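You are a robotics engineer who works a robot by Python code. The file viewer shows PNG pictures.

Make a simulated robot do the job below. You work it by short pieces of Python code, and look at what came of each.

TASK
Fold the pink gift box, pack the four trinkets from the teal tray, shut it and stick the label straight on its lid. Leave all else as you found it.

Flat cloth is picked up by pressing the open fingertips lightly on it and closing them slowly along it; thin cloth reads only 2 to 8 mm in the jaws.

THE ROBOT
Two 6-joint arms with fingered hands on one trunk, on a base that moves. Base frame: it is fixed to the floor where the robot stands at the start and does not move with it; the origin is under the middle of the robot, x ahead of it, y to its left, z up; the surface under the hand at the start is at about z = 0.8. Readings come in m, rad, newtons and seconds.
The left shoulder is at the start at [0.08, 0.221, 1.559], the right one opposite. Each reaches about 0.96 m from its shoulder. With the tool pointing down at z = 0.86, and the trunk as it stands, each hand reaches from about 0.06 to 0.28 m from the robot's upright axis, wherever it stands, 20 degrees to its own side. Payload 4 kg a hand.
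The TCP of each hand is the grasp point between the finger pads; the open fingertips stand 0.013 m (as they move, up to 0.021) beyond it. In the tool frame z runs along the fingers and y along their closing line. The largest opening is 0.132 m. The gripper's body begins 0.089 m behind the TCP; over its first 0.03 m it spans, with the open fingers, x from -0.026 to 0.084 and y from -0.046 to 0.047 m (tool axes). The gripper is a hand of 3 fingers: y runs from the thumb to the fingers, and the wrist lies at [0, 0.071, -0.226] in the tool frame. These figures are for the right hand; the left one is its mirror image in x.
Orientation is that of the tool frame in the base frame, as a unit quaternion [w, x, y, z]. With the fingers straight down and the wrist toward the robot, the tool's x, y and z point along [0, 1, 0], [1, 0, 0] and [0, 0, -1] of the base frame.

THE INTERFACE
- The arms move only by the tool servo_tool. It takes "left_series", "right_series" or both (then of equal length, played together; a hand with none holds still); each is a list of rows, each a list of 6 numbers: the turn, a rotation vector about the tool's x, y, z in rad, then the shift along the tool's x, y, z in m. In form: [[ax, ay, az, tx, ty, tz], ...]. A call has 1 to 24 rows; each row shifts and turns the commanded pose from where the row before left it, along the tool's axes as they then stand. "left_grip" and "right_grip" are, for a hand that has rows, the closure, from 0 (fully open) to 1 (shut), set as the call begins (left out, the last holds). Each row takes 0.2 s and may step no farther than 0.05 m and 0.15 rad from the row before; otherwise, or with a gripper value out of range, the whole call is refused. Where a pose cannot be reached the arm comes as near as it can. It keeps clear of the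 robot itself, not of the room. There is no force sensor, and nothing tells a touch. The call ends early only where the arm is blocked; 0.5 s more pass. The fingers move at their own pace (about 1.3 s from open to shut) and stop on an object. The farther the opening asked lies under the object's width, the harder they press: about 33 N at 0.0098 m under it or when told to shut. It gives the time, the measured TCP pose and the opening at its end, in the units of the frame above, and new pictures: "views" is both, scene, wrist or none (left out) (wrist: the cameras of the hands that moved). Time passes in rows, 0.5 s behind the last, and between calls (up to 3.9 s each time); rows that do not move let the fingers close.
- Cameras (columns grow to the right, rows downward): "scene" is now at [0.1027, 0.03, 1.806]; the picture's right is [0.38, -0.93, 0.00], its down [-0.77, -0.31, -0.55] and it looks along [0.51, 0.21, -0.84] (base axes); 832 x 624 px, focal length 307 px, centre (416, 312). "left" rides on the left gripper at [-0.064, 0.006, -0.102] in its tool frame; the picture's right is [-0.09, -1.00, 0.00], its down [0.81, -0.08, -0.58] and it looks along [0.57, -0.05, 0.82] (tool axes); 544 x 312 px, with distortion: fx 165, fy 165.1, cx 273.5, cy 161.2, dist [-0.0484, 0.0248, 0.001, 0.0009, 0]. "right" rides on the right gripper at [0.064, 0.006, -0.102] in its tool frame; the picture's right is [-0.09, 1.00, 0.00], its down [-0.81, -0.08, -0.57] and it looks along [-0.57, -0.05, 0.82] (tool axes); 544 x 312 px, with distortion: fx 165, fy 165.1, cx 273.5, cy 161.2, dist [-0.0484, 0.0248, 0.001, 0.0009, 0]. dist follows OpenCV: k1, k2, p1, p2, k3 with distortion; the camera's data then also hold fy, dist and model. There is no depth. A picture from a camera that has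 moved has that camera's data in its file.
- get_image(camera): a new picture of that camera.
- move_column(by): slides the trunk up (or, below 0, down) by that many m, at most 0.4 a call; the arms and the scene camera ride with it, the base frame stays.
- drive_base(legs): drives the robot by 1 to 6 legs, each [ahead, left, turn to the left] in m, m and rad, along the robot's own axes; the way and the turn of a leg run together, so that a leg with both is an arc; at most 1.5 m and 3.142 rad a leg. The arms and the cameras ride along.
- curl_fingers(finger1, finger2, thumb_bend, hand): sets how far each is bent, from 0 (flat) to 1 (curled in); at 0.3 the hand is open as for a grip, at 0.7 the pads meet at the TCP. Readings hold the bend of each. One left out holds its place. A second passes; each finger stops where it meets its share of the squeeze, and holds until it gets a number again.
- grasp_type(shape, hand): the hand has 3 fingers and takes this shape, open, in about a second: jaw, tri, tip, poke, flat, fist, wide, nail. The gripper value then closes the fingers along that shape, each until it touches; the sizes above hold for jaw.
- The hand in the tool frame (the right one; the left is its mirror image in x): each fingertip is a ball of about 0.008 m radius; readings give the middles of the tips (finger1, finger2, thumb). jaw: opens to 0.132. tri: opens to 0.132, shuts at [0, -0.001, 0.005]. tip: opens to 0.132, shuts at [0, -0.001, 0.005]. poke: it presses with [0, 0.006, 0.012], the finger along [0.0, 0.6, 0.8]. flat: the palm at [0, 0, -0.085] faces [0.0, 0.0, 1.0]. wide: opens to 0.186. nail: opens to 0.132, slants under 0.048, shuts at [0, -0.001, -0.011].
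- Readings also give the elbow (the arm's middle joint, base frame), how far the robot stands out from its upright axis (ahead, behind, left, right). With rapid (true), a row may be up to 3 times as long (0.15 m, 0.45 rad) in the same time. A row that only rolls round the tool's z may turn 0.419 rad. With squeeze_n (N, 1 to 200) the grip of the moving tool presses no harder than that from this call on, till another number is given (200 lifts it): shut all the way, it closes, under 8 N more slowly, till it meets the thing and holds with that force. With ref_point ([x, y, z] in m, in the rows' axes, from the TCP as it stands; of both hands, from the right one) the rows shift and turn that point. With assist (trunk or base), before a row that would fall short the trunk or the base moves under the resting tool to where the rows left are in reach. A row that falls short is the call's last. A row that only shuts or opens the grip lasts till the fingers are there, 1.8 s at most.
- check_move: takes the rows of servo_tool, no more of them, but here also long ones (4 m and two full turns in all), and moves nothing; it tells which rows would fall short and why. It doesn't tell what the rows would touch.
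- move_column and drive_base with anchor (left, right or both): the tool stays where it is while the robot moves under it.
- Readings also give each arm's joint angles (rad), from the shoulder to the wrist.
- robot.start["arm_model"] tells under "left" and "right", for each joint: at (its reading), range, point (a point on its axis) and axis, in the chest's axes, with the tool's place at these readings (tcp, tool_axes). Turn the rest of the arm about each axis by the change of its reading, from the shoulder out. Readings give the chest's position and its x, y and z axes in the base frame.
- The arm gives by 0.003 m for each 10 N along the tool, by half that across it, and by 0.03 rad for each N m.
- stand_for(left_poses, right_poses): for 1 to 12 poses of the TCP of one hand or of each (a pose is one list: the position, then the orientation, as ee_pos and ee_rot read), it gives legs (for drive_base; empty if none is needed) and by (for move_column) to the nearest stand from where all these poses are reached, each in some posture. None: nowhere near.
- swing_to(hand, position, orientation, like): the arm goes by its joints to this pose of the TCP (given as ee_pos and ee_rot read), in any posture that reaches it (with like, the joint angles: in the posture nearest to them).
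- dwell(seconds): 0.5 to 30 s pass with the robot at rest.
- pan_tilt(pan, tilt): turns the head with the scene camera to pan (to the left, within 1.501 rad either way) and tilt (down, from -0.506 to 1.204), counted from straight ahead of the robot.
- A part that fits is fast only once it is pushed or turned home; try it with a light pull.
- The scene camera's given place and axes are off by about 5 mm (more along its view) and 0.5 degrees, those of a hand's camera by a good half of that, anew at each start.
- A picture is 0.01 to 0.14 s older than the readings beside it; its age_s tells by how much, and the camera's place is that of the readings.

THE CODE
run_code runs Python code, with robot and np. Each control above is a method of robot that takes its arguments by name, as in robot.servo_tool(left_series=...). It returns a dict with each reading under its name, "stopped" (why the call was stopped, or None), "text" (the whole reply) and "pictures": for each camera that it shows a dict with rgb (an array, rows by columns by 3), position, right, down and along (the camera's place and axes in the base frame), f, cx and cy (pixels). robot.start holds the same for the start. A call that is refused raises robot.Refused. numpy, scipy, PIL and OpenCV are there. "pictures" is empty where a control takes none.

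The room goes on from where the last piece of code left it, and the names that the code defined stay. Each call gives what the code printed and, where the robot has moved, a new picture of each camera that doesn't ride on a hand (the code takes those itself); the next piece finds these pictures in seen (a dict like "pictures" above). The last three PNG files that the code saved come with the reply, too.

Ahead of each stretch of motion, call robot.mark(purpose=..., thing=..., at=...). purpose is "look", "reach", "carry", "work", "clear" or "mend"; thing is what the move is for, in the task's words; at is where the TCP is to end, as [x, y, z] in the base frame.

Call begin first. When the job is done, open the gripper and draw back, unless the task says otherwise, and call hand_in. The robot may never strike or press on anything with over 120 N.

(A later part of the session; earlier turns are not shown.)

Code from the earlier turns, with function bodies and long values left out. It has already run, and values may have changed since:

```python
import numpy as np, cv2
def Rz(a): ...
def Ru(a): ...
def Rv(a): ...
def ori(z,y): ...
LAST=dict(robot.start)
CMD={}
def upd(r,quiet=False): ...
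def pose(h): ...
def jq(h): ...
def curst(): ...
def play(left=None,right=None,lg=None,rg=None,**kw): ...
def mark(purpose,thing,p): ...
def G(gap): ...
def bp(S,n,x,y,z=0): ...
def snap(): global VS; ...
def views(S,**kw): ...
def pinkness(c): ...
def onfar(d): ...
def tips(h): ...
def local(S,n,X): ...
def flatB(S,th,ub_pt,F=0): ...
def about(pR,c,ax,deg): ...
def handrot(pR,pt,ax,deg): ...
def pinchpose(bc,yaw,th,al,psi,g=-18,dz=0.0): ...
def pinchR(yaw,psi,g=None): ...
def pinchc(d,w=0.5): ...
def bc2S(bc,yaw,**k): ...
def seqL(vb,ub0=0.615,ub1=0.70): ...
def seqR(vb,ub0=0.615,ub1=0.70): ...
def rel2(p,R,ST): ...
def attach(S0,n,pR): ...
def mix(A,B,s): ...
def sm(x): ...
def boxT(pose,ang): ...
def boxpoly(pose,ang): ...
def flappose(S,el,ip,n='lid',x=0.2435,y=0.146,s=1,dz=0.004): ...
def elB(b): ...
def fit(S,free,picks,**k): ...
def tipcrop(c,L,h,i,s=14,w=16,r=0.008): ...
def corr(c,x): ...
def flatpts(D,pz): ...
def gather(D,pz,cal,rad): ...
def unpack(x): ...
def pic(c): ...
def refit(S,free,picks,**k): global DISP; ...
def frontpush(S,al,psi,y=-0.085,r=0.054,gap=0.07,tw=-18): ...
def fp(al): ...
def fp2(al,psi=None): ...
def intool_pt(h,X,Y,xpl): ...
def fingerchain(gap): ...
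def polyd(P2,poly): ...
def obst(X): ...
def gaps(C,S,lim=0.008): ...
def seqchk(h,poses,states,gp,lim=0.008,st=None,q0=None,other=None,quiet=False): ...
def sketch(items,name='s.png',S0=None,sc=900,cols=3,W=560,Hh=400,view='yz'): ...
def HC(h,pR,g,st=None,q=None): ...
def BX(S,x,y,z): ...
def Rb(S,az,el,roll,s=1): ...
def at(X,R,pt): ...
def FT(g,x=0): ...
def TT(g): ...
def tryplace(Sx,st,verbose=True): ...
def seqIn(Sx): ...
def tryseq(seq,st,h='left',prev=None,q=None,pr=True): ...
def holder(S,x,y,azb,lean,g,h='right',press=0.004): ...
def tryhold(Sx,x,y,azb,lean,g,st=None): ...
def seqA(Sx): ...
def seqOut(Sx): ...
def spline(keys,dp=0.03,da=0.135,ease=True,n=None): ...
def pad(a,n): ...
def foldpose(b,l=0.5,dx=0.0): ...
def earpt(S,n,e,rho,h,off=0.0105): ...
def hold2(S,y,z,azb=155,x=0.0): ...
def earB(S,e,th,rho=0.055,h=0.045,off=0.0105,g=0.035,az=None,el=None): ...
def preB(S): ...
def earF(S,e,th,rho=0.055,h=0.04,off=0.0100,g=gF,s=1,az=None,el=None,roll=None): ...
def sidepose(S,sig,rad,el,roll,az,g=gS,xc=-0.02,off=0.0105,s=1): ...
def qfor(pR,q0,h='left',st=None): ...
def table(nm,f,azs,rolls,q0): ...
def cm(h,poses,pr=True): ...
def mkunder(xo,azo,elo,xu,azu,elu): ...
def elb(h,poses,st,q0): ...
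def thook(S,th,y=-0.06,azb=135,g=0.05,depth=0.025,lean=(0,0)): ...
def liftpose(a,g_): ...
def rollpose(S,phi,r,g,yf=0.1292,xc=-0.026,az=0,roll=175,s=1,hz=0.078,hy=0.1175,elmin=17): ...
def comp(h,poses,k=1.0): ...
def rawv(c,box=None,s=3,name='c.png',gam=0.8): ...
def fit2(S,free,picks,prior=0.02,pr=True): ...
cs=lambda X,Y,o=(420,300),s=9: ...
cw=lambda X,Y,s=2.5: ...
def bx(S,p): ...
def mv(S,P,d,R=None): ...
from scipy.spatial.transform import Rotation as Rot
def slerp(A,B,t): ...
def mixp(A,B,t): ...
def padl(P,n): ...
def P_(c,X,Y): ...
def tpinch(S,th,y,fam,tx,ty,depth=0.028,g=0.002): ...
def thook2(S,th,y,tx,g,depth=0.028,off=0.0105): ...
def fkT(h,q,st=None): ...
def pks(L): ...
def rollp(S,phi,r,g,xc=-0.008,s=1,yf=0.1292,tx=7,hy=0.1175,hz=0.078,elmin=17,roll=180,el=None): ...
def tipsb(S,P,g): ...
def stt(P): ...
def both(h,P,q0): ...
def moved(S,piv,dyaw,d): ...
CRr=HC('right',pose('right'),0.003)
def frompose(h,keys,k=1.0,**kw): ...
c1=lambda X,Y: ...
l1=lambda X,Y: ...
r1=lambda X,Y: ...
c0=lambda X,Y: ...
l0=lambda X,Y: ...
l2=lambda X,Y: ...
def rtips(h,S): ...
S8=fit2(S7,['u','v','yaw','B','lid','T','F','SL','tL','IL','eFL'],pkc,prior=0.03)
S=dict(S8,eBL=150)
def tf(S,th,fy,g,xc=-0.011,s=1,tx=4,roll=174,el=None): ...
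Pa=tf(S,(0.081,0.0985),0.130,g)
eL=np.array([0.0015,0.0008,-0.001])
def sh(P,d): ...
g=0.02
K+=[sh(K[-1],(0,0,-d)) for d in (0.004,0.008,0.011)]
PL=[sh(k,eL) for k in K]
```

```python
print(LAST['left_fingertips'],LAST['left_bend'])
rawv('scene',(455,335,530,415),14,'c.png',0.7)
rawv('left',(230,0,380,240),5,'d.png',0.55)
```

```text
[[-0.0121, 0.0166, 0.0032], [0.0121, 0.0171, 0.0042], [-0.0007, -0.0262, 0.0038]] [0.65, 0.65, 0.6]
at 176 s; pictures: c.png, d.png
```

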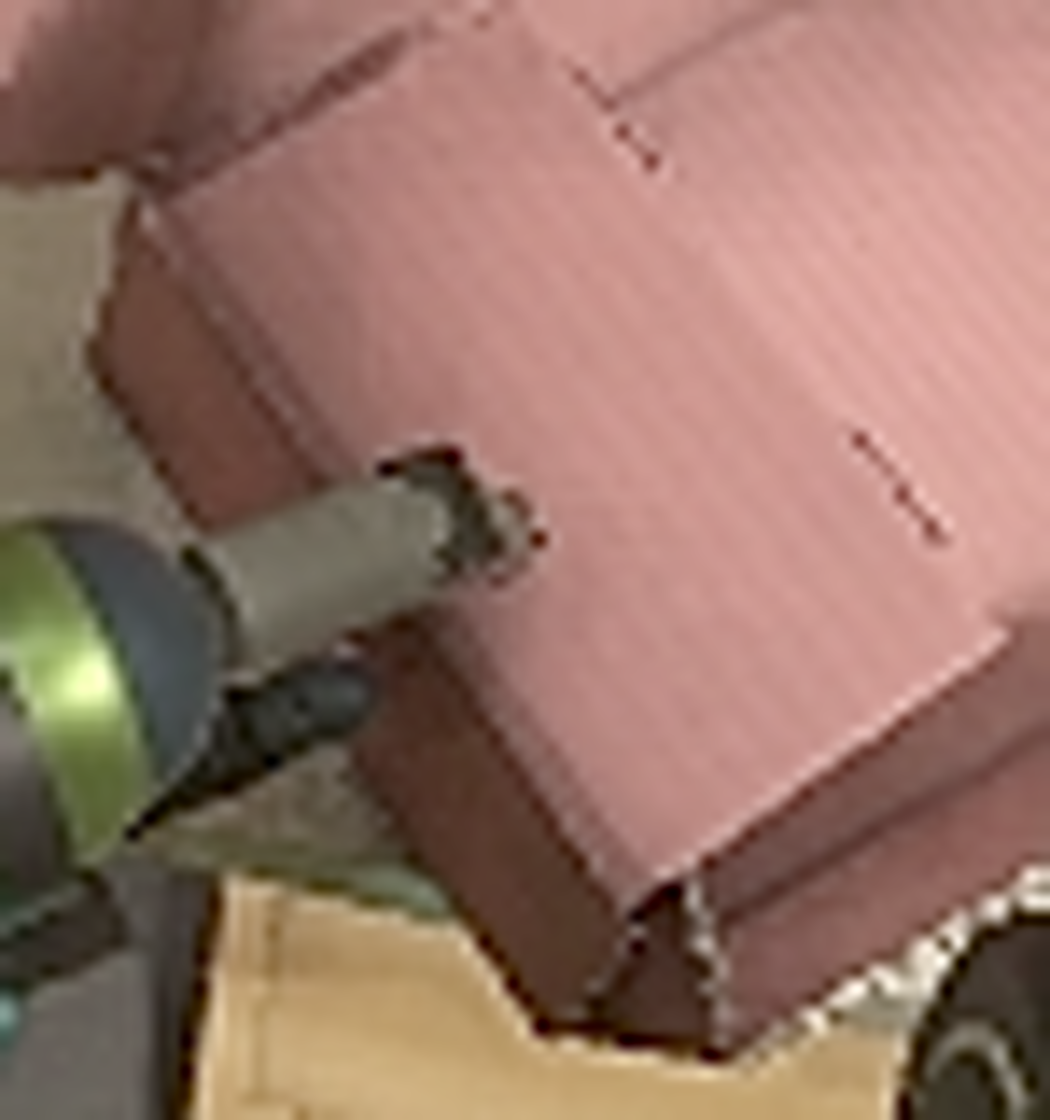

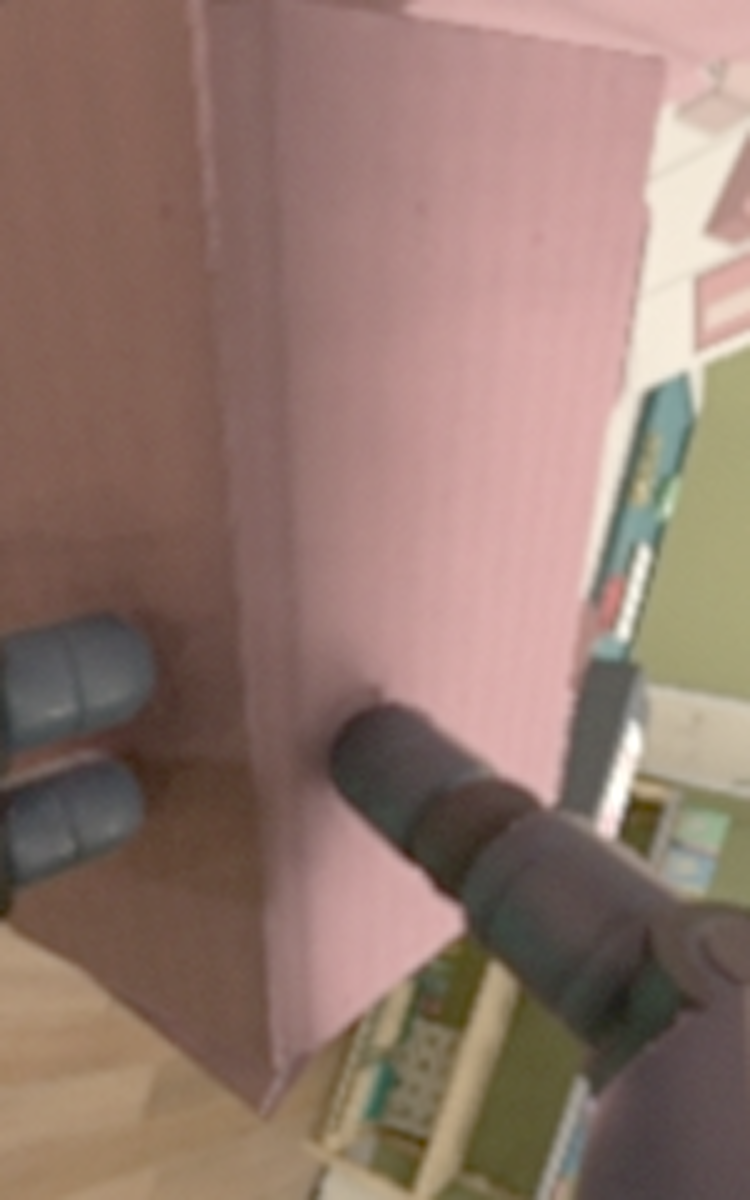

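```python
Pa=mv(S,CMD['left'],(0,0.0038,0))
PL=[mixp(CMD['left'],Pa,0.7),Pa,Pa]
mark('work','pink gift box: press the left top fold down on the back ear',Pa[0])
r=play(left=PL,lg=G(0.008))
snap();print(rtips('left',S),LAST['left_fingertips'],LAST['left_bend'])
rawv('scene',(455,335,530,415),14,'c.png',0.7)
rawv('left',(230,0,380,240),5,'d.png',0.55)
```

```text
left p [0.5727 0.3654 0.8717] err mm [-1.6 -0.8  5.5] deg [-0.8 -0.7  0.1] gap 0.0294 q [-0.72 -0.3   1.82  1.84 -0.48  1.16]
right p [0.7408 0.3212 1.0622] err mm [-0.4  0.7  0.3] deg [-0.2  0.1  0.5] gap 0.001 q [ 0.16  0.29  2.24  0.43 -1.81  2.8 ]
[array([0.0062, 0.1328, 0.0553]), array([-0.0175,  0.1348,  0.0507]), array([-0.0142,  0.1073,  0.089 ])] [[-0.0121, 0.0166, 0.0032], [0.0121, 0.0171, 0.0042], [0.0003, -0.0287, 0.0048]] [0.65, 0.65, 0.59]
at 179 s; pictures: scene, c.png, d.png
```

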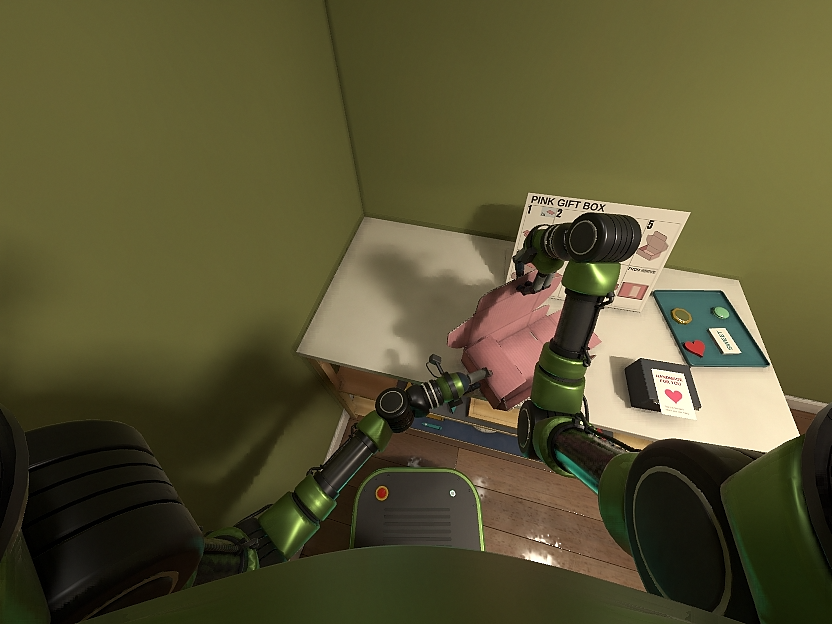

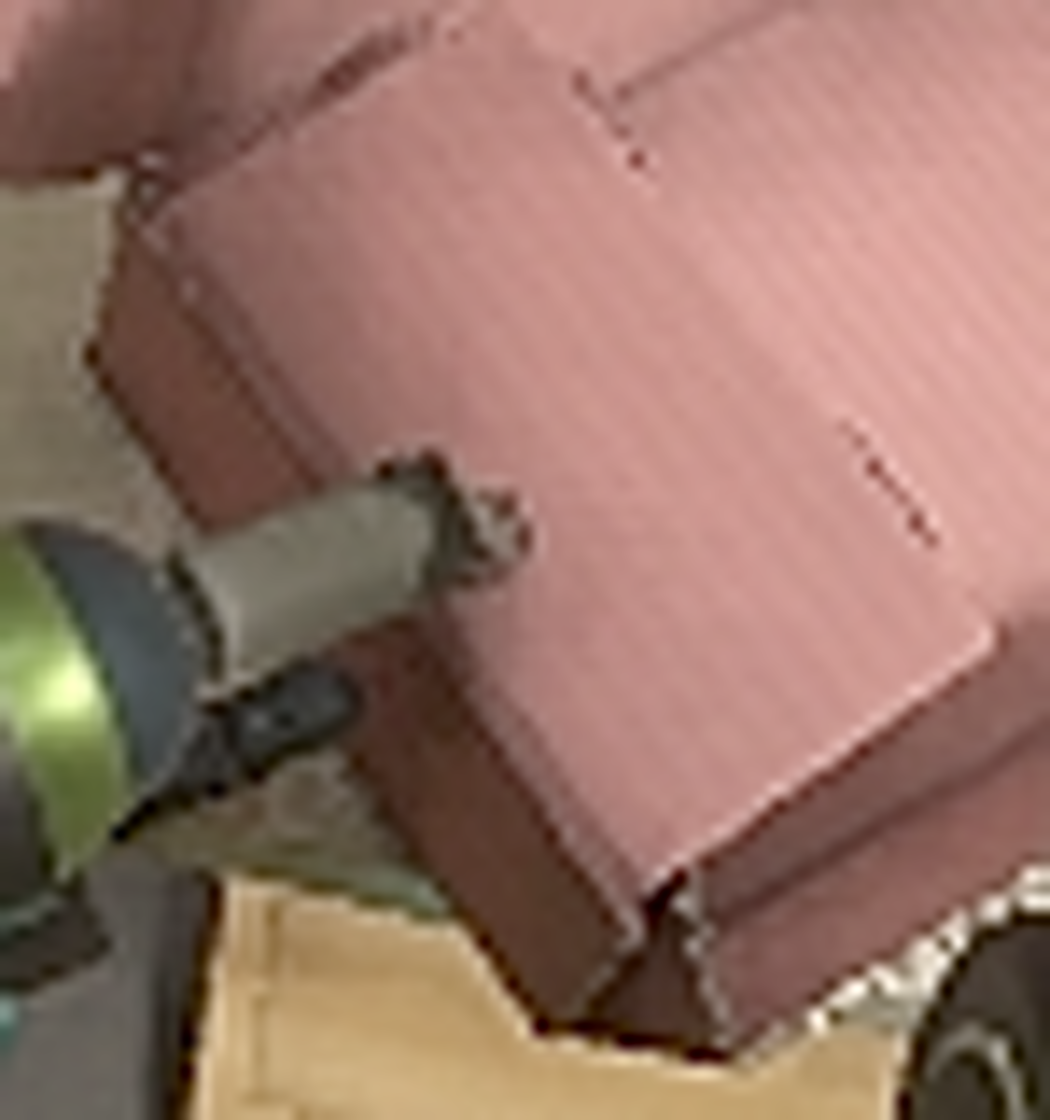

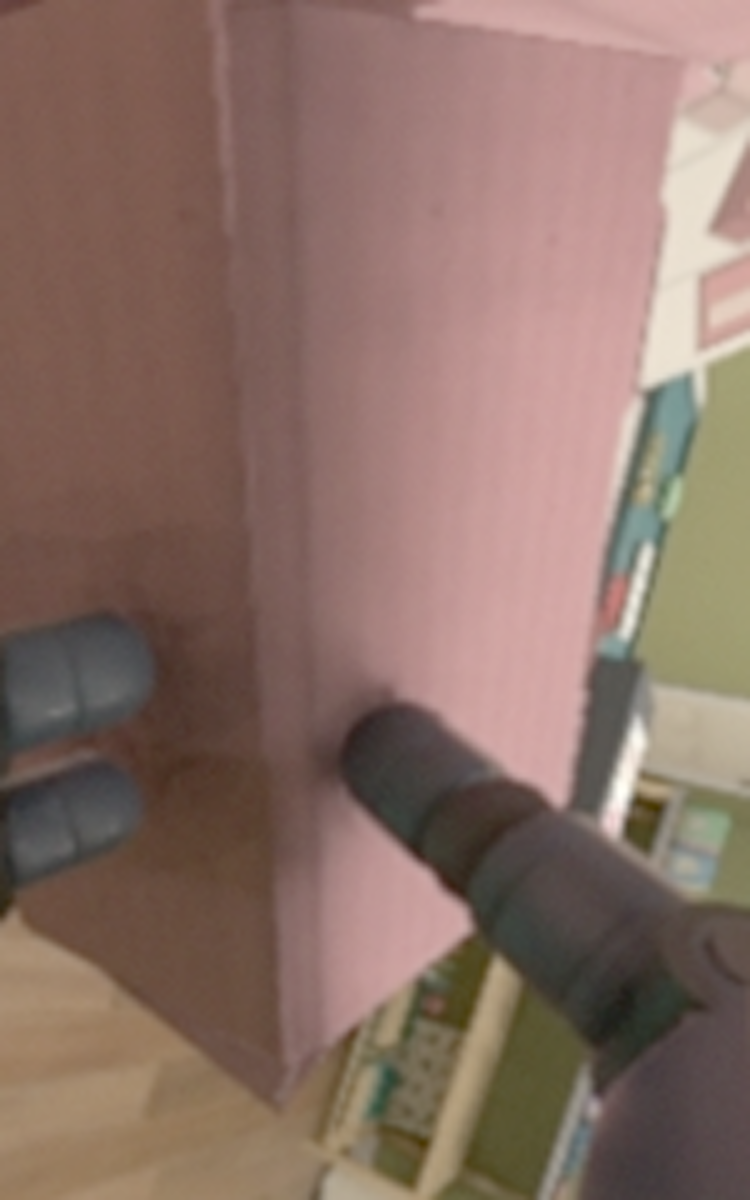

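```python
r=robot.curl_fingers(thumb_bend=0.68,hand='left');upd(r)
print(r['text'][:160]);print(np.round((pose('left')[0]-CMD['left'][0])*1000,1))
snap();print(rtips('left',S),LAST['left_fingertips'],LAST['left_bend'])
rawv('scene',(455,335,530,415),14,'c.png',0.7)
rawv('left',(230,0,380,240),5,'d.png',0.55)
```

```text
t: 181.4
left_ee_pos: [0.6447, 0.2121, 0.8736]
left_ee_rot: [0.154, -0.136, 0.875, -0.438]
left_finger_gap: 0.0299
left_shape: fingers
left_bend: [0.65, 0.65, 0
[-2.  -1.4  7.4]
[array([0.0056, 0.1325, 0.0572]), array([-0.0181,  0.1345,  0.0526]), array([-0.0147,  0.1056,  0.0884])] [[-0.0121, 0.0166, 0.0032], [0.0121, 0.0171, 0.0042], [0.0004, -0.0274, 0.0076]] [0.65, 0.65, 0.64]
at 181 s; pictures: scene, c.png, d.png
```

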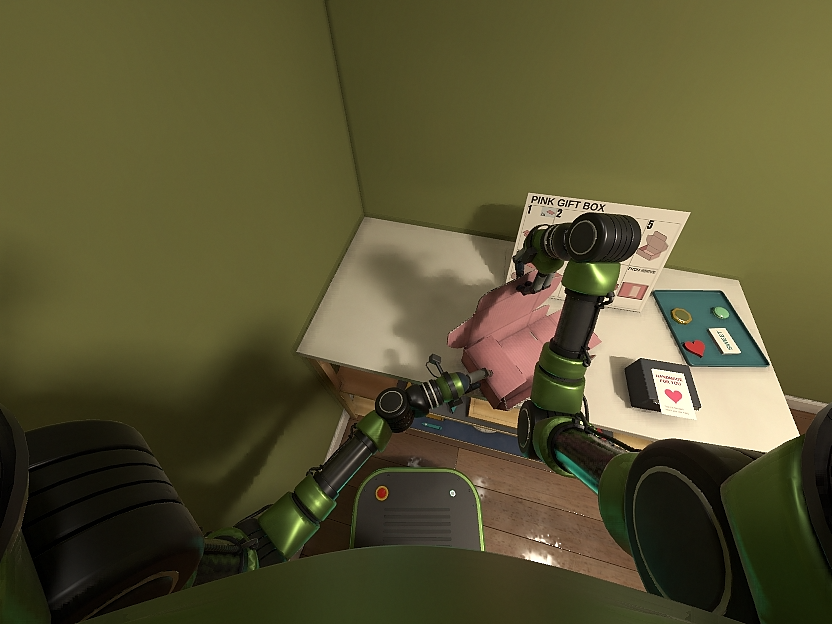

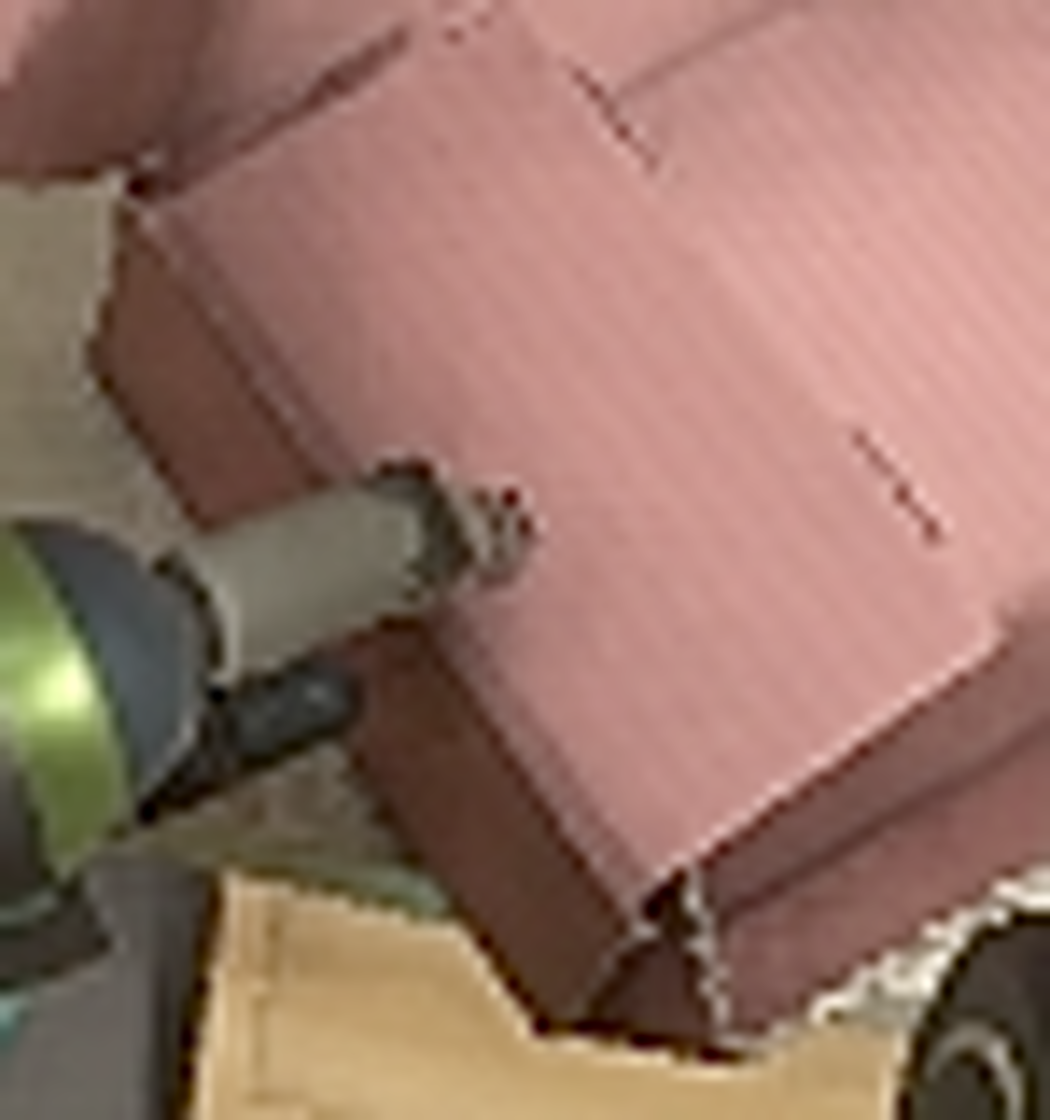

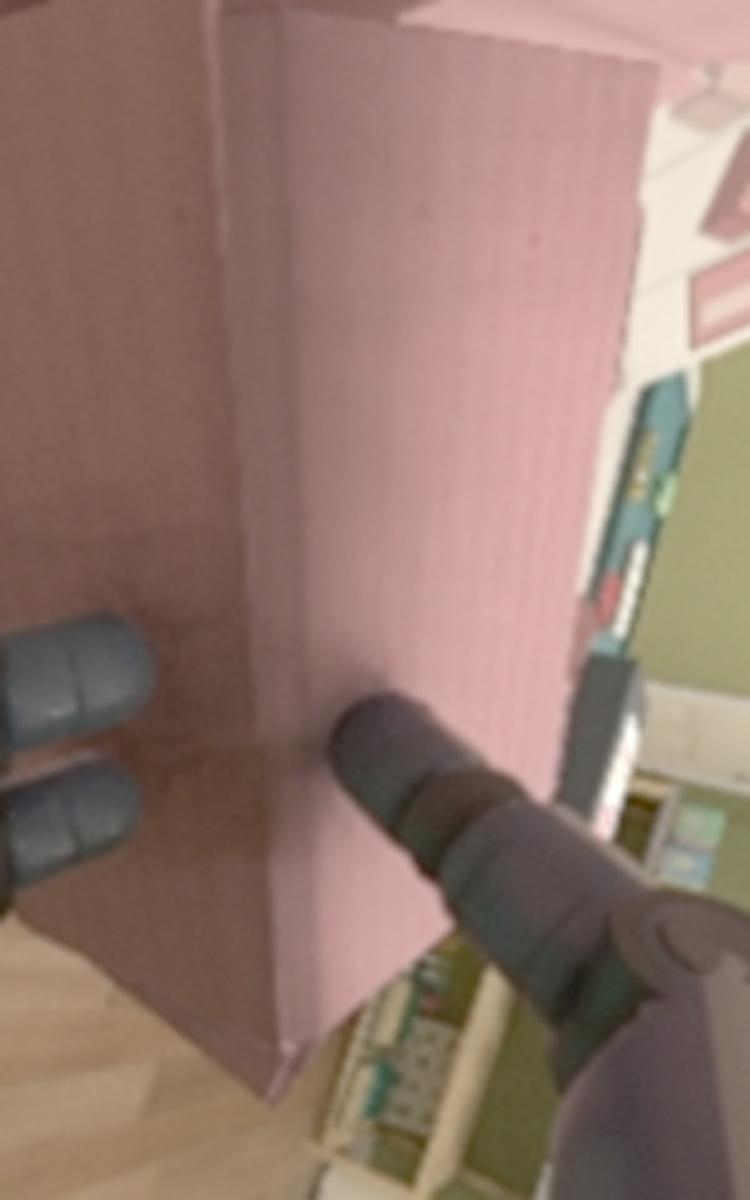

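```python
Pa=mv(S,CMD['right'],(0.03,0,0.008))
PR=[mixp(CMD['right'],Pa,t) for t in (0.1,0.3,0.55,0.8,1.0)]
if cm('right',PR):
    mark('clear','pink gift box: let go of the tuck flap',Pa[0])
    r=play(right=PR,rg=G(0.08),squeeze_n=15)
    print(LAST['left_shape'],LAST['left_fingertips'],LAST['left_bend'],rtips('left',S))
    snap();views(dict(S,tL=60,IL=14,B=80,lid=0,T=0))
```

```text
CM: every row is in reach
left p [0.5726 0.3647 0.8733] err mm [-1.8 -1.5  7.1] deg [-1.  -0.9  0. ] gap 0.0299 q [-0.72 -0.3   1.82  1.84 -0.48  1.16]
right p [0.7641 0.342  1.0682] err mm [ 0.7  1.3 -1.7] deg [-0.1  0.1  0.4] gap 0.0788 q [ 0.11  0.35  2.17  0.39 -1.78  2.82]
fingers [[-0.0121, 0.0166, 0.0032], [0.0121, 0.0171, 0.0042], [0.0004, -0.0274, 0.0076]] [0.65, 0.65, 0.64] [array([0.0057, 0.1324, 0.0569]), array([-0.018 ,  0.1343,  0.0523]), array([-0.0146,  0.1054,  0.0881])]
at 184 s; pictures: scene, a.png, b.png
```

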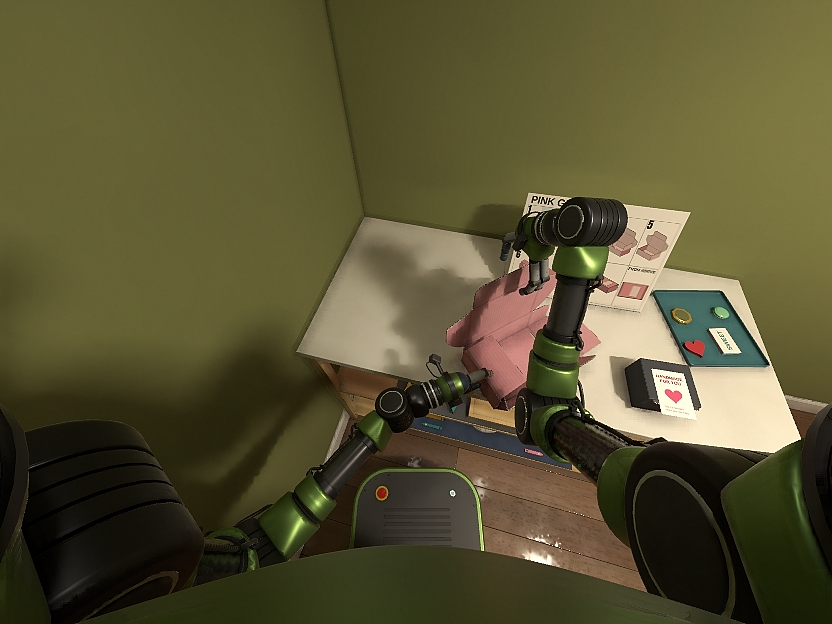

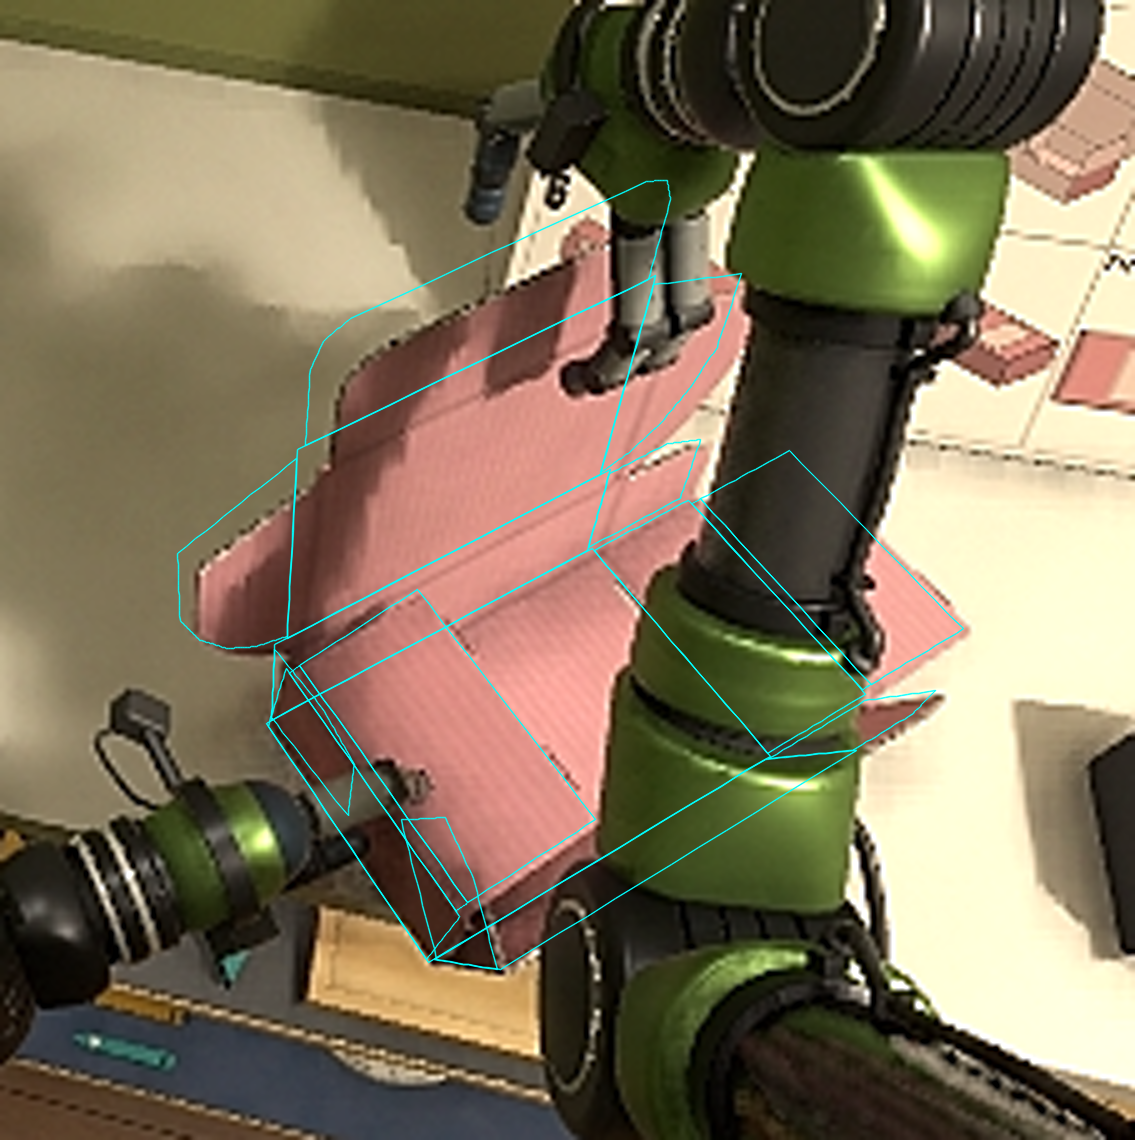

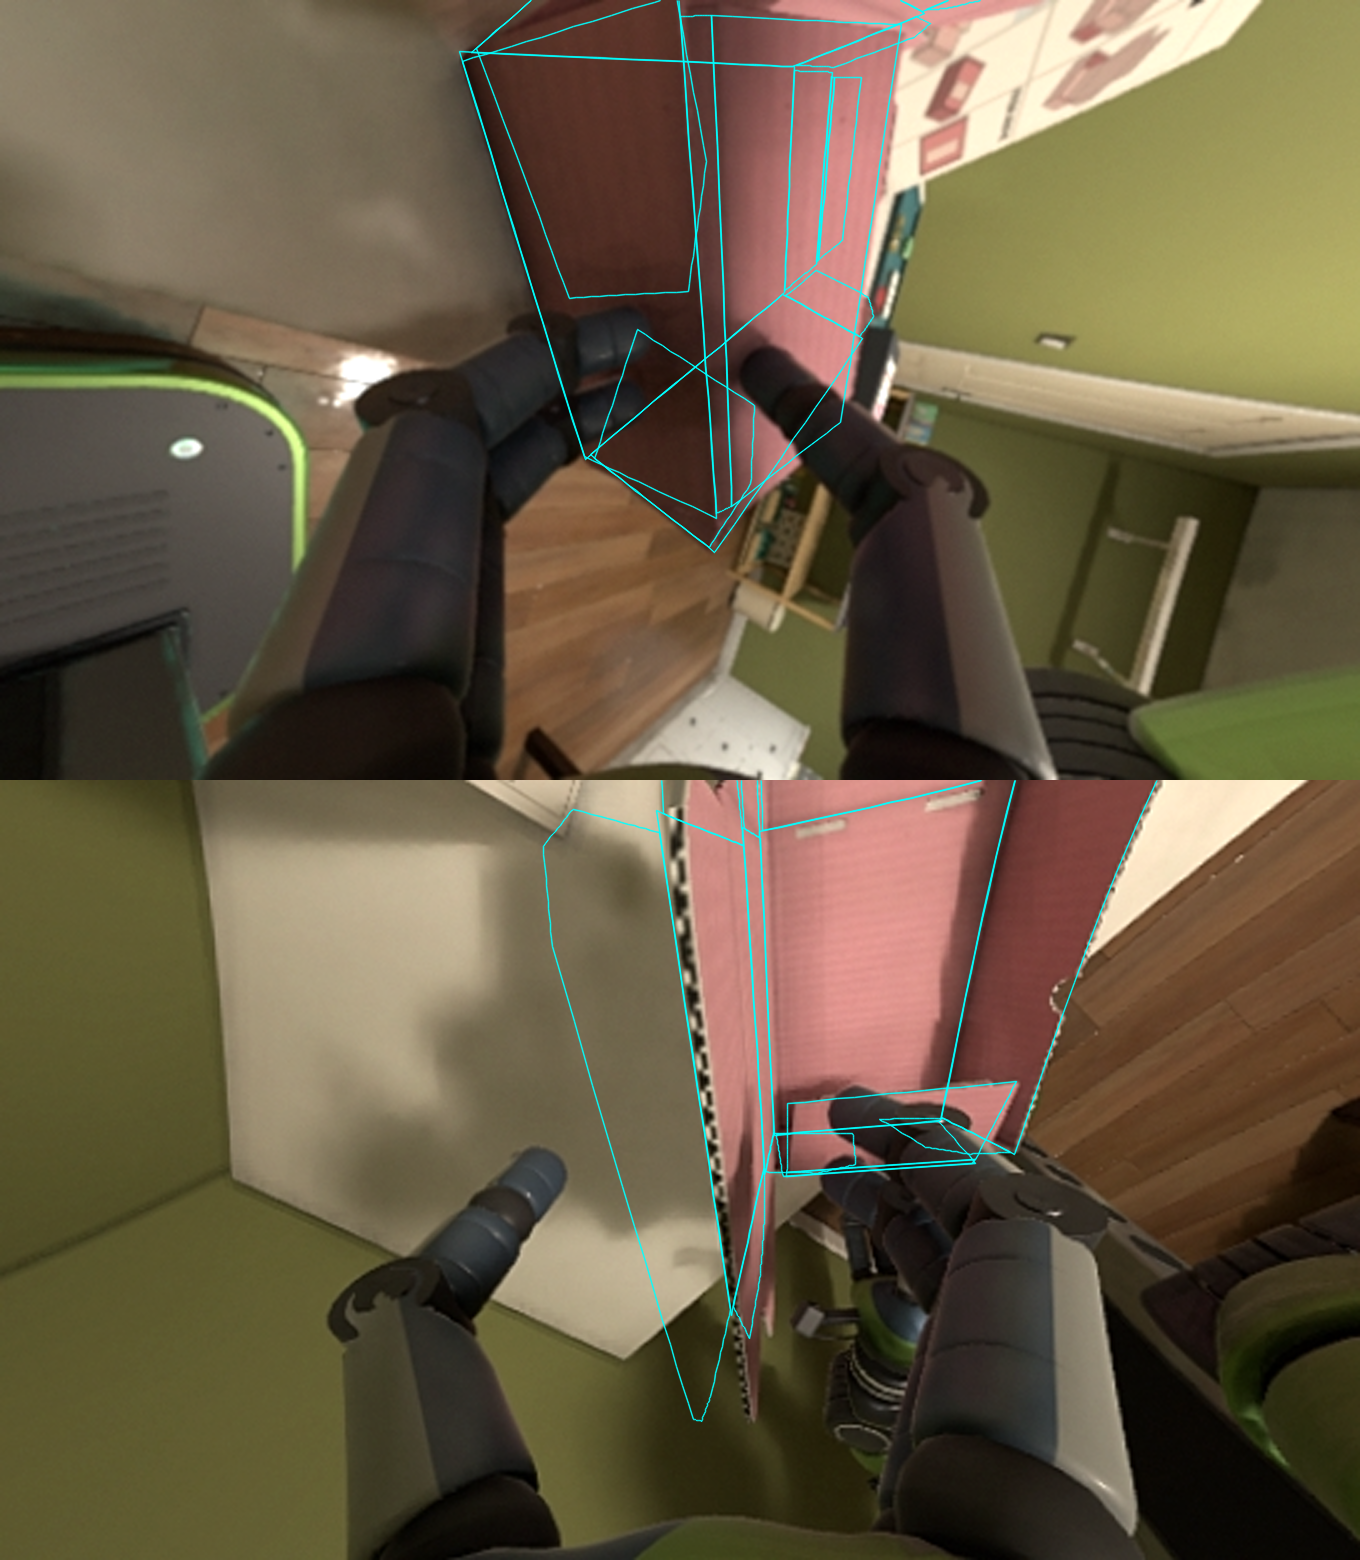

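```python
pk=pks([('scene','IR',(-0.0722,-0.2747),970,632),('scene','F',(-0.1527,0.1151),505,968),('scene','eFR',(-0.1357,-0.1881),944,696),('scene','base',(0.0772,-0.1187),597,548),('scene','base',(0.0772,0.1207,-0.002),266,721),
('scene','T',('e',(0.3724,-0.08),(0.3724,0.08)),450,317),('scene','dL',(0.2717,0.1736),199,574),('scene','B',('e',(0.1522,-0.1),(0.1522,0.1)),500,540),('scene','IL',(-0.0722,0.2747),597,820),
('right','F',('e',(-0.1527,-0.1),(-0.1527,0.1)),1100,910),('right','IL',(-0.0722,0.2747),1019,1084),('right','dL',(0.2717,0.1736),770,1334),('right','base',(0.0772,-0.1187),772,828),
('left','base',(0.0752,0.1207,-0.002),460,55),('left','F',(-0.1527,0.1151),712,552),('left','IL',(0.0722,0.2747,-0.002),903,30)])
S9=fit2(dict(S,tL=60,IL=14,lid=0,T=0),['u','v','yaw','B','lid','F','SL','IL'],pk,prior=0.03)
S=dict(S9,eBL=88,eFL=103);print(rtips('left',S))
st=curst();qR=jq('right')
def fpush(S,F,y=0.07,h=0.055,azb=255,tx=15,g=0.08,off=0.0105):
    X=bp(dict(S,F=F),'F',-0.0772-h,y,-off);a=np.radians(azb)
    return at(X,Rz(S['yaw'])@Rv(-tx)@ori([0,0,-1],[np.cos(a),np.sin(a),0]),TT(g))
CLl=HC('left',pose('left'),0.03)
for azb,tx in((255,15),(240,15),(225,15),(255,8),(235,8)):
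    P=[fpush(S,F,azb=azb,tx=tx) for F in (60,68,80,90)]
    print(azb,tx);seqchk('right',P,[dict(S,F=F) for F in (68,68,80,90)],[0.08]*4,0.012,q0=np.array([0.2,-0.2,2,0.3,-1,1.8]),other=CLl)
```

```text
{'u': 0.6646, 'v': 0.2753, 'yaw': 41.3146, 'B': 85.2519, 'lid': -1.0109, 'F': 69.8487, 'SL': 89.7566, 'IL': 15.9117} res [ 0.3  1.3 -1.8 -0.3 -0.7  0.3  0.5  0.6 -0.1  0.3  0.6 -0.  -0.7  0.6 -0.6  0.5  1.6 -1.3 -0.9 -0.5  1.4 -2.6 -1.3 -0.3  1.5  0.6 -0.3  0.4 -0.7]
[array([0.0047, 0.1336, 0.0569]), array([-0.019 ,  0.1351,  0.0523]), array([-0.015 ,  0.1062,  0.0881])]
255 15
right 4 rows; ikerr 0.0000 margin [ 1.16  0.88  0.43  2.02 -0.24  1.95] max step 0.04 other (np.float64(0.067), 'th1', 'th2', 3) q end [ 0.62 -0.23  2.13  0.84 -2.21  1.05]
    ('th1', 'F') rows 0-3 min -6.4 mm at 1
    ('th2', 'F') rows 0-3 min -4.9 mm at 1
    ('f11', 'F') rows 1-1 min 11.2 mm at 1
    ('th1', 'IL') rows 3-3 min 11.9 mm at 3
240 15
right 4 rows; ikerr 0.0000 margin [ 1.07  0.82  0.4   1.96 -0.13  1.79] max step 0.04 other (np.float64(0.066), 'th1', 'th2', 3) q end [ 0.7  -0.3   2.17  0.9  -2.09  1.21]
    ('th1', 'F') rows 0-3 min -8.0 mm at 1
    ('th2', 'F') rows 0-3 min -6.5 mm at 1
    ('th1', 'IL') rows 3-3 min 10.1 mm at 3
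225 15
right 4 rows; ikerr 0.0000 margin [ 1.    0.75  0.36  1.92 -0.01  1.64] max step 0.04 other (np.float64(0.065), 'th1', 'th2', 3) q end [ 0.76 -0.38  2.2   0.94 -1.96  1.36]
    ('th1', 'F') rows 0-3 min -8.6 mm at 1
    ('th2', 'F') rows 0-3 min -7.2 mm at 1
    ('th1', 'IL') rows 3-3 min 8.6 mm at 3
    ('th2', 'IL') rows 3-3 min 10.8 mm at 3
255 8
right 4 rows; ikerr 0.0001 margin [ 1.25  0.92  0.44  2.08 -0.26  1.83] max step 0.04 other (np.float64(0.065), 'th1', 'th2', 3) q end [ 0.54 -0.19  2.12  0.79 -2.25  1.17]
    ('th1', 'F') rows 0-3 min -8.9 mm at 1
    ('th2', 'F') rows 0-3 min -7.4 mm at 1
    ('f11', 'F') rows 1-1 min 8.6 mm at 1
    ('f12', 'F') rows 1-1 min 10.0 mm at 1
    ('th1', 'IL') rows 3-3 min 8.5 mm at 3
    ('th2', 'IL') rows 3-3 min 11.4 mm at 3
235 8
right 4 rows; ikerr 0.0000 margin [ 1.15  0.83  0.37  2.02 -0.1   1.61] max step 0.04 other (np.float64(0.063), 'th1', 'th2', 3) q end [ 0.63 -0.29  2.19  0.84 -2.07  1.39]
    ('th1', 'F') rows 0-3 min -9.5 mm at 1
    ('th2', 'F') rows 0-3 min -8.0 mm at 1
    ('th1', 'IL') rows 3-3 min 6.2 mm at 3
    ('th2', 'IL') rows 3-3 min 9.3 mm at 3
at 184 s; pictures: none, as the robot has not moved
```

```python
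def fpull(S,F,y=0.02,h=0.055,azb=180,tx=15,g=0.05,off=0.0105,fx=0):
    X=bp(dict(S,F=F),'F',-0.0772-h,y,-off);a=np.radians(azb)
    return at(X,Rz(S['yaw'])@Rv(-tx)@ori([0,0,-1],[np.cos(a),np.sin(a),0]),FT(g,fx))
Pup=mv(S,CMD['right'],(-0.03,0,0.055))
def test(P,g):
    seqchk('right',P,[dict(S,F=F) for F in (70,70,80,90)],[g]*4,0.012,q0=np.array([0.2,-0.2,2,0.3,-1,1.8]),other=CLl)
    cm('right',[Pup,mixp(Pup,mv(S,P[0],(0,0,0.1)),0.5),mv(S,P[0],(0,0,0.1))]+P)
for azb,tx,g in((210,20,0.03),(195,25,0.03),(210,25,0.005)):
    print('thumb back',azb,tx,g);test([fpush(S,F,azb=azb,tx=tx,g=g) for F in (60,70,80,90)],g)
for azb,tx,g,y in((180,20,0.04,0.015),(200,25,0.05,0.015),(165,30,0.08,0.04)):
    print('finger pads',azb,tx,g,y);test([fpull(S,F,y=y,azb=azb,tx=tx,g=g) for F in (60,70,80,90)],g)
```

```text
thumb back 210 20 0.03
right 4 rows; ikerr 0.0000 margin [0.97 0.63 0.32 1.84 0.2  1.52] max step 0.05 other (np.float64(0.062), 'th1', 'th2', 3) q end [ 0.77 -0.5   2.25  1.03 -1.72  1.48]
    ('th1', 'F') rows 0-3 min -8.0 mm at 1
    ('th2', 'F') rows 0-3 min -8.0 mm at 1
    ('th1', 'IL') rows 3-3 min 4.7 mm at 3
    ('th2', 'IL') rows 3-3 min 7.3 mm at 3
   CM: right hand would fall short: row 3, 4, 5, 6, 7 (row 3: the arm would meet the robot's body; short by 0.03 m and 0.07 rad; the last pose is in reach with the trunk moved by 0.2 m; with assist the robot looks for a place from which the rows are in reach)
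thumb back 195 25 0.03
right 4 rows; ikerr 0.0000 margin [0.85 0.56 0.33 1.74 0.31 1.46] max step 0.05 other (np.float64(0.064), 'th1', 'th2', 3) q end [ 0.86 -0.58  2.24  1.12 -1.57  1.54]
    ('th1', 'F') rows 0-3 min -7.0 mm at 1
    ('th2', 'F') rows 0-3 min -8.0 mm at 1
    ('th1', 'IL') rows 3-3 min 6.0 mm at 3
    ('th2', 'IL') rows 3-3 min 8.3 mm at 3
   CM: right hand would fall short: row 3, 4, 5, 6, 7 (row 3: joint 3 at its end (1 is at the shoulder); short by 0.142 m and 0.209 rad; the last pose is in reach with the trunk moved by 0.2 m; with assist the robot looks for a place from which the rows are in reach)
thumb back 210 25 0.005
right 4 rows; ikerr 0.0000 margin [0.94 0.61 0.33 1.76 0.21 1.58] max step 0.05 other (np.float64(0.062), 'th1', 'th2', 3) q end [ 0.79 -0.52  2.23  1.1  -1.7   1.42]
    ('th1', 'F') rows 0-3 min -7.0 mm at 1
    ('th2', 'F') rows 0-3 min -8.0 mm at 1
    ('f12', 'F') rows 2-3 min 10.9 mm at 3
    ('th1', 'IL') rows 3-3 min 4.8 mm at 3
    ('th2', 'IL') rows 3-3 min 7.1 mm at 3
   CM: right hand would fall short: row 3, 4, 5, 6, 7 (row 3: the arm would meet the robot's body; short by 0.044 m and 0.105 rad; the last pose is in reach with the trunk moved by 0.2 m; with assist the robot looks for a place from which the rows are in reach)
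finger pads 180 20 0.04 0.015
right 4 rows; ikerr 0.0000 margin [1.13 0.69 0.32 1.89 0.63 0.97] max step 0.04 other (np.float64(0.081), 'th1', 'th2', 3) q end [ 0.62 -0.43  2.25  0.93 -1.31  2.03]
    ('f12', 'F') rows 0-3 min -0.5 mm at 1
    ('f22', 'F') rows 0-3 min -0.5 mm at 1
    ('f11', 'F') rows 1-1 min 10.7 mm at 1
    ('f21', 'F') rows 1-1 min 10.7 mm at 1
   CM: right hand would fall short: row 4, 5, 6, 7 (row 4: the arm would meet the robot's body; short by 0.085 m and 0.0 rad; the last pose is in reach with the trunk moved by -0.05 m; with assist the robot looks for a place from which the rows are in reach)
finger pads 200 25 0.05 0.015
right 4 rows; ikerr 0.0000 margin [1.07 0.71 0.35 1.75 0.39 1.32] max step 0.04 other (np.float64(0.057), 'th1', 'th2', 3) q end [ 0.69 -0.41  2.21  1.09 -1.54  1.68]
    ('f12', 'F') rows 0-3 min -4.6 mm at 1
    ('th1', 'IL') rows 0-3 min -9.5 mm at 0
    ('th2', 'IL') rows 0-3 min -7.6 mm at 1
    ('f11', 'F') rows 1-2 min 7.0 mm at 1
    ('f22', 'F') rows 1-3 min 3.2 mm at 3
   CM: right hand would fall short: row 4, 5, 6, 7 (row 4: the arm would meet the robot's body; short by 0.072 m and 0.0 rad; the last pose is in reach with the trunk moved by -0.05 m; with assist the robot looks for a place from which the rows are in reach)
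finger pads 165 30 0.08 0.04
right 4 rows; ikerr 0.0000 margin [1.11 0.58 0.3  1.75 0.87 0.86] max step 0.05 other (np.float64(0.081), 'th2', 'th2', 1) q end [ 0.62 -0.54  2.27  1.04 -1.05  2.14]
    ('f12', 'F') rows 0-3 min 2.2 mm at 3
    ('f22', 'F') rows 0-3 min -3.6 mm at 1
    ('f21', 'F') rows 1-2 min 7.4 mm at 1
   CM: right hand would fall short: row 3, 4, 5, 6, 7 (row 3: the arm would meet the robot's body; short by 0.03 m and 0.07 rad; the last pose is in reach with the trunk moved by 0.2 m; with assist the robot looks for a place from which the rows are in reach)
at 184 s; pictures: scene
```

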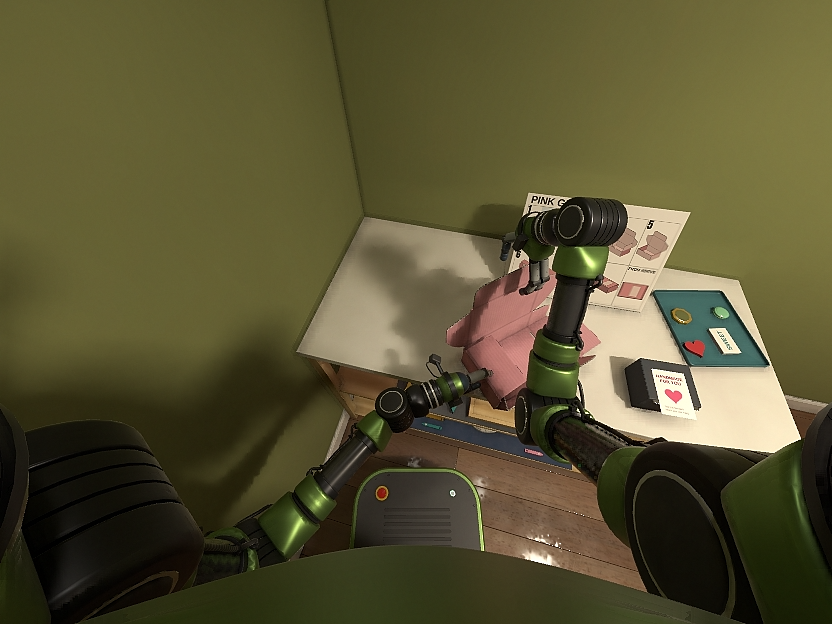

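```python
for azb,tx,g,y in((180,0,0.08,0.015),(180,6,0.08,0.015),(195,0,0.08,0.0),(165,0,0.08,0.03),(180,-8,0.06,0.015)):
    print('finger pads',azb,tx,g,y);test([fpull(S,F,y=y,azb=azb,tx=tx,g=g,h=0.057) for F in (60,70,80,90)],g)
```

```text
finger pads 180 0 0.08 0.015
right 4 rows; ikerr 0.0000 margin [1.49 0.84 0.35 2.35 0.57 0.58] max step 0.03 other (np.float64(0.078), 'th0', 'th2', 0) q end [ 0.3  -0.25  2.2   0.48 -1.44  2.42]
    ('f11', 'F') rows 0-3 min 0.5 mm at 1
    ('f12', 'F') rows 0-3 min -0.5 mm at 1
    ('f21', 'F') rows 0-3 min 0.5 mm at 1
    ('f22', 'F') rows 0-3 min -0.5 mm at 1
   CM: every row is in reach
finger pads 180 6 0.08 0.015
right 4 rows; ikerr 0.0000 margin [1.41 0.8  0.33 2.23 0.63 0.66] max step 0.03 other (np.float64(0.078), 'th1', 'th2', 0) q end [ 0.37 -0.3   2.23  0.58 -1.37  2.34]
    ('f11', 'F') rows 0-3 min 2.6 mm at 1
    ('f12', 'F') rows 0-3 min -0.5 mm at 1
    ('f21', 'F') rows 0-3 min 2.6 mm at 1
    ('f22', 'F') rows 0-3 min -0.5 mm at 1
   CM: every row is in reach
finger pads 195 0 0.08 0.0
right 4 rows; ikerr 0.0000 margin [1.44 0.89 0.39 2.23 0.41 0.83] max step 0.03 other (np.float64(0.066), 'th0', 'th2', 0) q end [ 0.35 -0.21  2.17  0.61 -1.59  2.17]
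    ('f11', 'F') rows 0-3 min -2.6 mm at 1
    ('f12', 'F') rows 0-3 min -3.6 mm at 3
    ('f21', 'F') rows 0-3 min 3.2 mm at 1
    ('th0', 'IL') rows 0-3 min 3.6 mm at 0
    ('th1', 'IL') rows 0-3 min 4.9 mm at 2
    ('f22', 'F') rows 1-3 min 2.4 mm at 1
   CM: every row is in reach
finger pads 165 0 0.08 0.03
right 4 rows; ikerr 0.0000 margin [1.55 0.8  0.32 2.51 0.69 0.31] max step 0.03 other (np.float64(0.085), 'body', 'th1', 2) q end [ 0.25 -0.29  2.23  0.3  -1.32  2.69]
    ('f11', 'F') rows 0-3 min 3.2 mm at 1
    ('f21', 'F') rows 0-3 min -2.6 mm at 1
    ('f22', 'F') rows 0-3 min -3.6 mm at 3
    ('f12', 'F') rows 1-3 min 2.4 mm at 1
    ('f21', 'IL') rows 3-3 min 10.8 mm at 3
   CM: every row is in reach
finger pads 180 -8 0.06 0.015
right 4 rows; ikerr 0.0000 margin [1.55 0.89 0.38 2.47 0.47 0.53] max step 0.03 other (np.float64(0.077), 'th0', 'th2', 0) q end [ 0.25 -0.2   2.17  0.36 -1.54  2.48]
    ('f11', 'F') rows 0-3 min -0.2 mm at 1
    ('f12', 'F') rows 0-3 min -1.3 mm at 1
    ('f21', 'F') rows 0-3 min -0.2 mm at 1
    ('f22', 'F') rows 0-3 min -1.3 mm at 1
   CM: every row is in reach
at 184 s; pictures: scene
```

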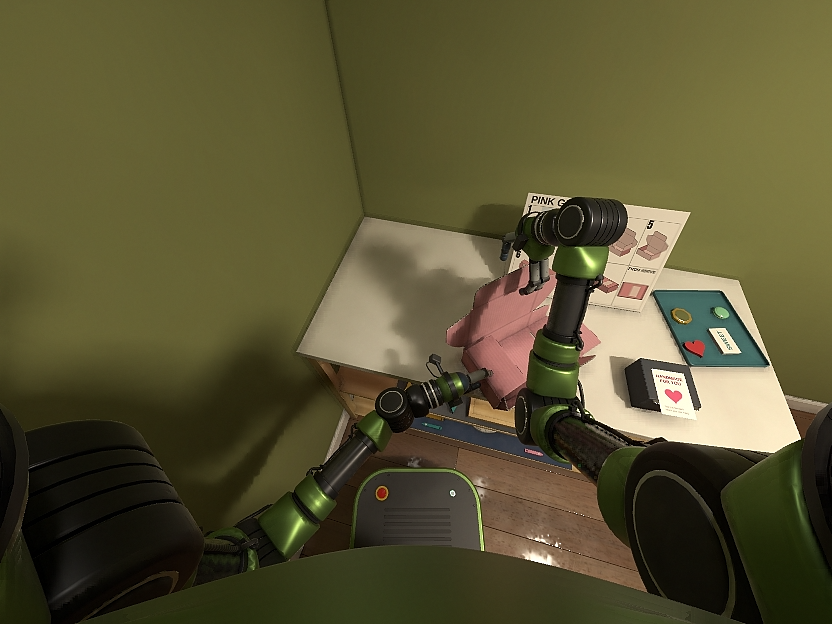

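```python
g=0.08
def Rq(S,azb,tx=0,ty=0): a=np.radians(azb);return Rz(S['yaw'])@Rv(-tx)@Ru(-ty)@ori([0,0,-1],[np.cos(a),np.sin(a),0])
print(bx(S,CMD['right'][0]))
fp_=lambda F,off=0.0105: fpull(S,F,y=0.05,azb=162,tx=3,g=g,h=0.057,off=off,fx=-0.012)
print(tipsb(S,fp_(70),g),tipsb(S,fp_(90),g))
A=fp_(70,0.022)
K=[CMD['right'],(BX(S,0.118,-0.02,0.305),Rq(S,178,8)),(BX(S,0.07,-0.02,0.326),Rq(S,176,12)),(BX(S,0.005,-0.015,0.285),Rq(S,171,10)),(BX(S,-0.055,0.01,0.16),Rq(S,164,4)),mv(S,A,(0,0,0.035)),A]
PR=spline(K,dp=0.04)
seqchk('right',PR,[S]*len(PR),[g]*len(PR),0.015,other=CLl)
print(len(PR));ok=cm('right',PR)
```

```text
[ 0.1174 -0.0161  0.2669]
[array([-0.114 ,  0.0272,  0.0496]), array([-0.1066,  0.05  ,  0.05  ]), array([-0.0182,  0.0086,  0.0556])] [array([-0.0951,  0.0272,  0.0566]), array([-0.0877,  0.05  ,  0.057 ]), array([0.0007, 0.0086, 0.0626])]
right 12 rows; ikerr 0.0000 margin [1.52 0.74 0.05 2.31 0.11 0.1 ] max step 0.12 other (np.float64(0.085), 'elbow', 'th0', 0) q end [ 0.35 -0.41  2.29  0.37 -1.23  2.62]
    ('f12', 'F') rows 10-10 min 11.4 mm at 10
    ('f22', 'F') rows 10-11 min 4.2 mm at 10
    ('f21', 'F') rows 11-11 min 11.4 mm at 11
12
   CM: right hand would fall short: row 12 (row 12: the arm would meet the robot's body; short by 0.016 m and 0.0 rad; the last pose is in reach with the trunk moved by -0.05 m; with assist the robot looks for a place from which the rows are in reach)
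at 184 s; pictures: scene
```

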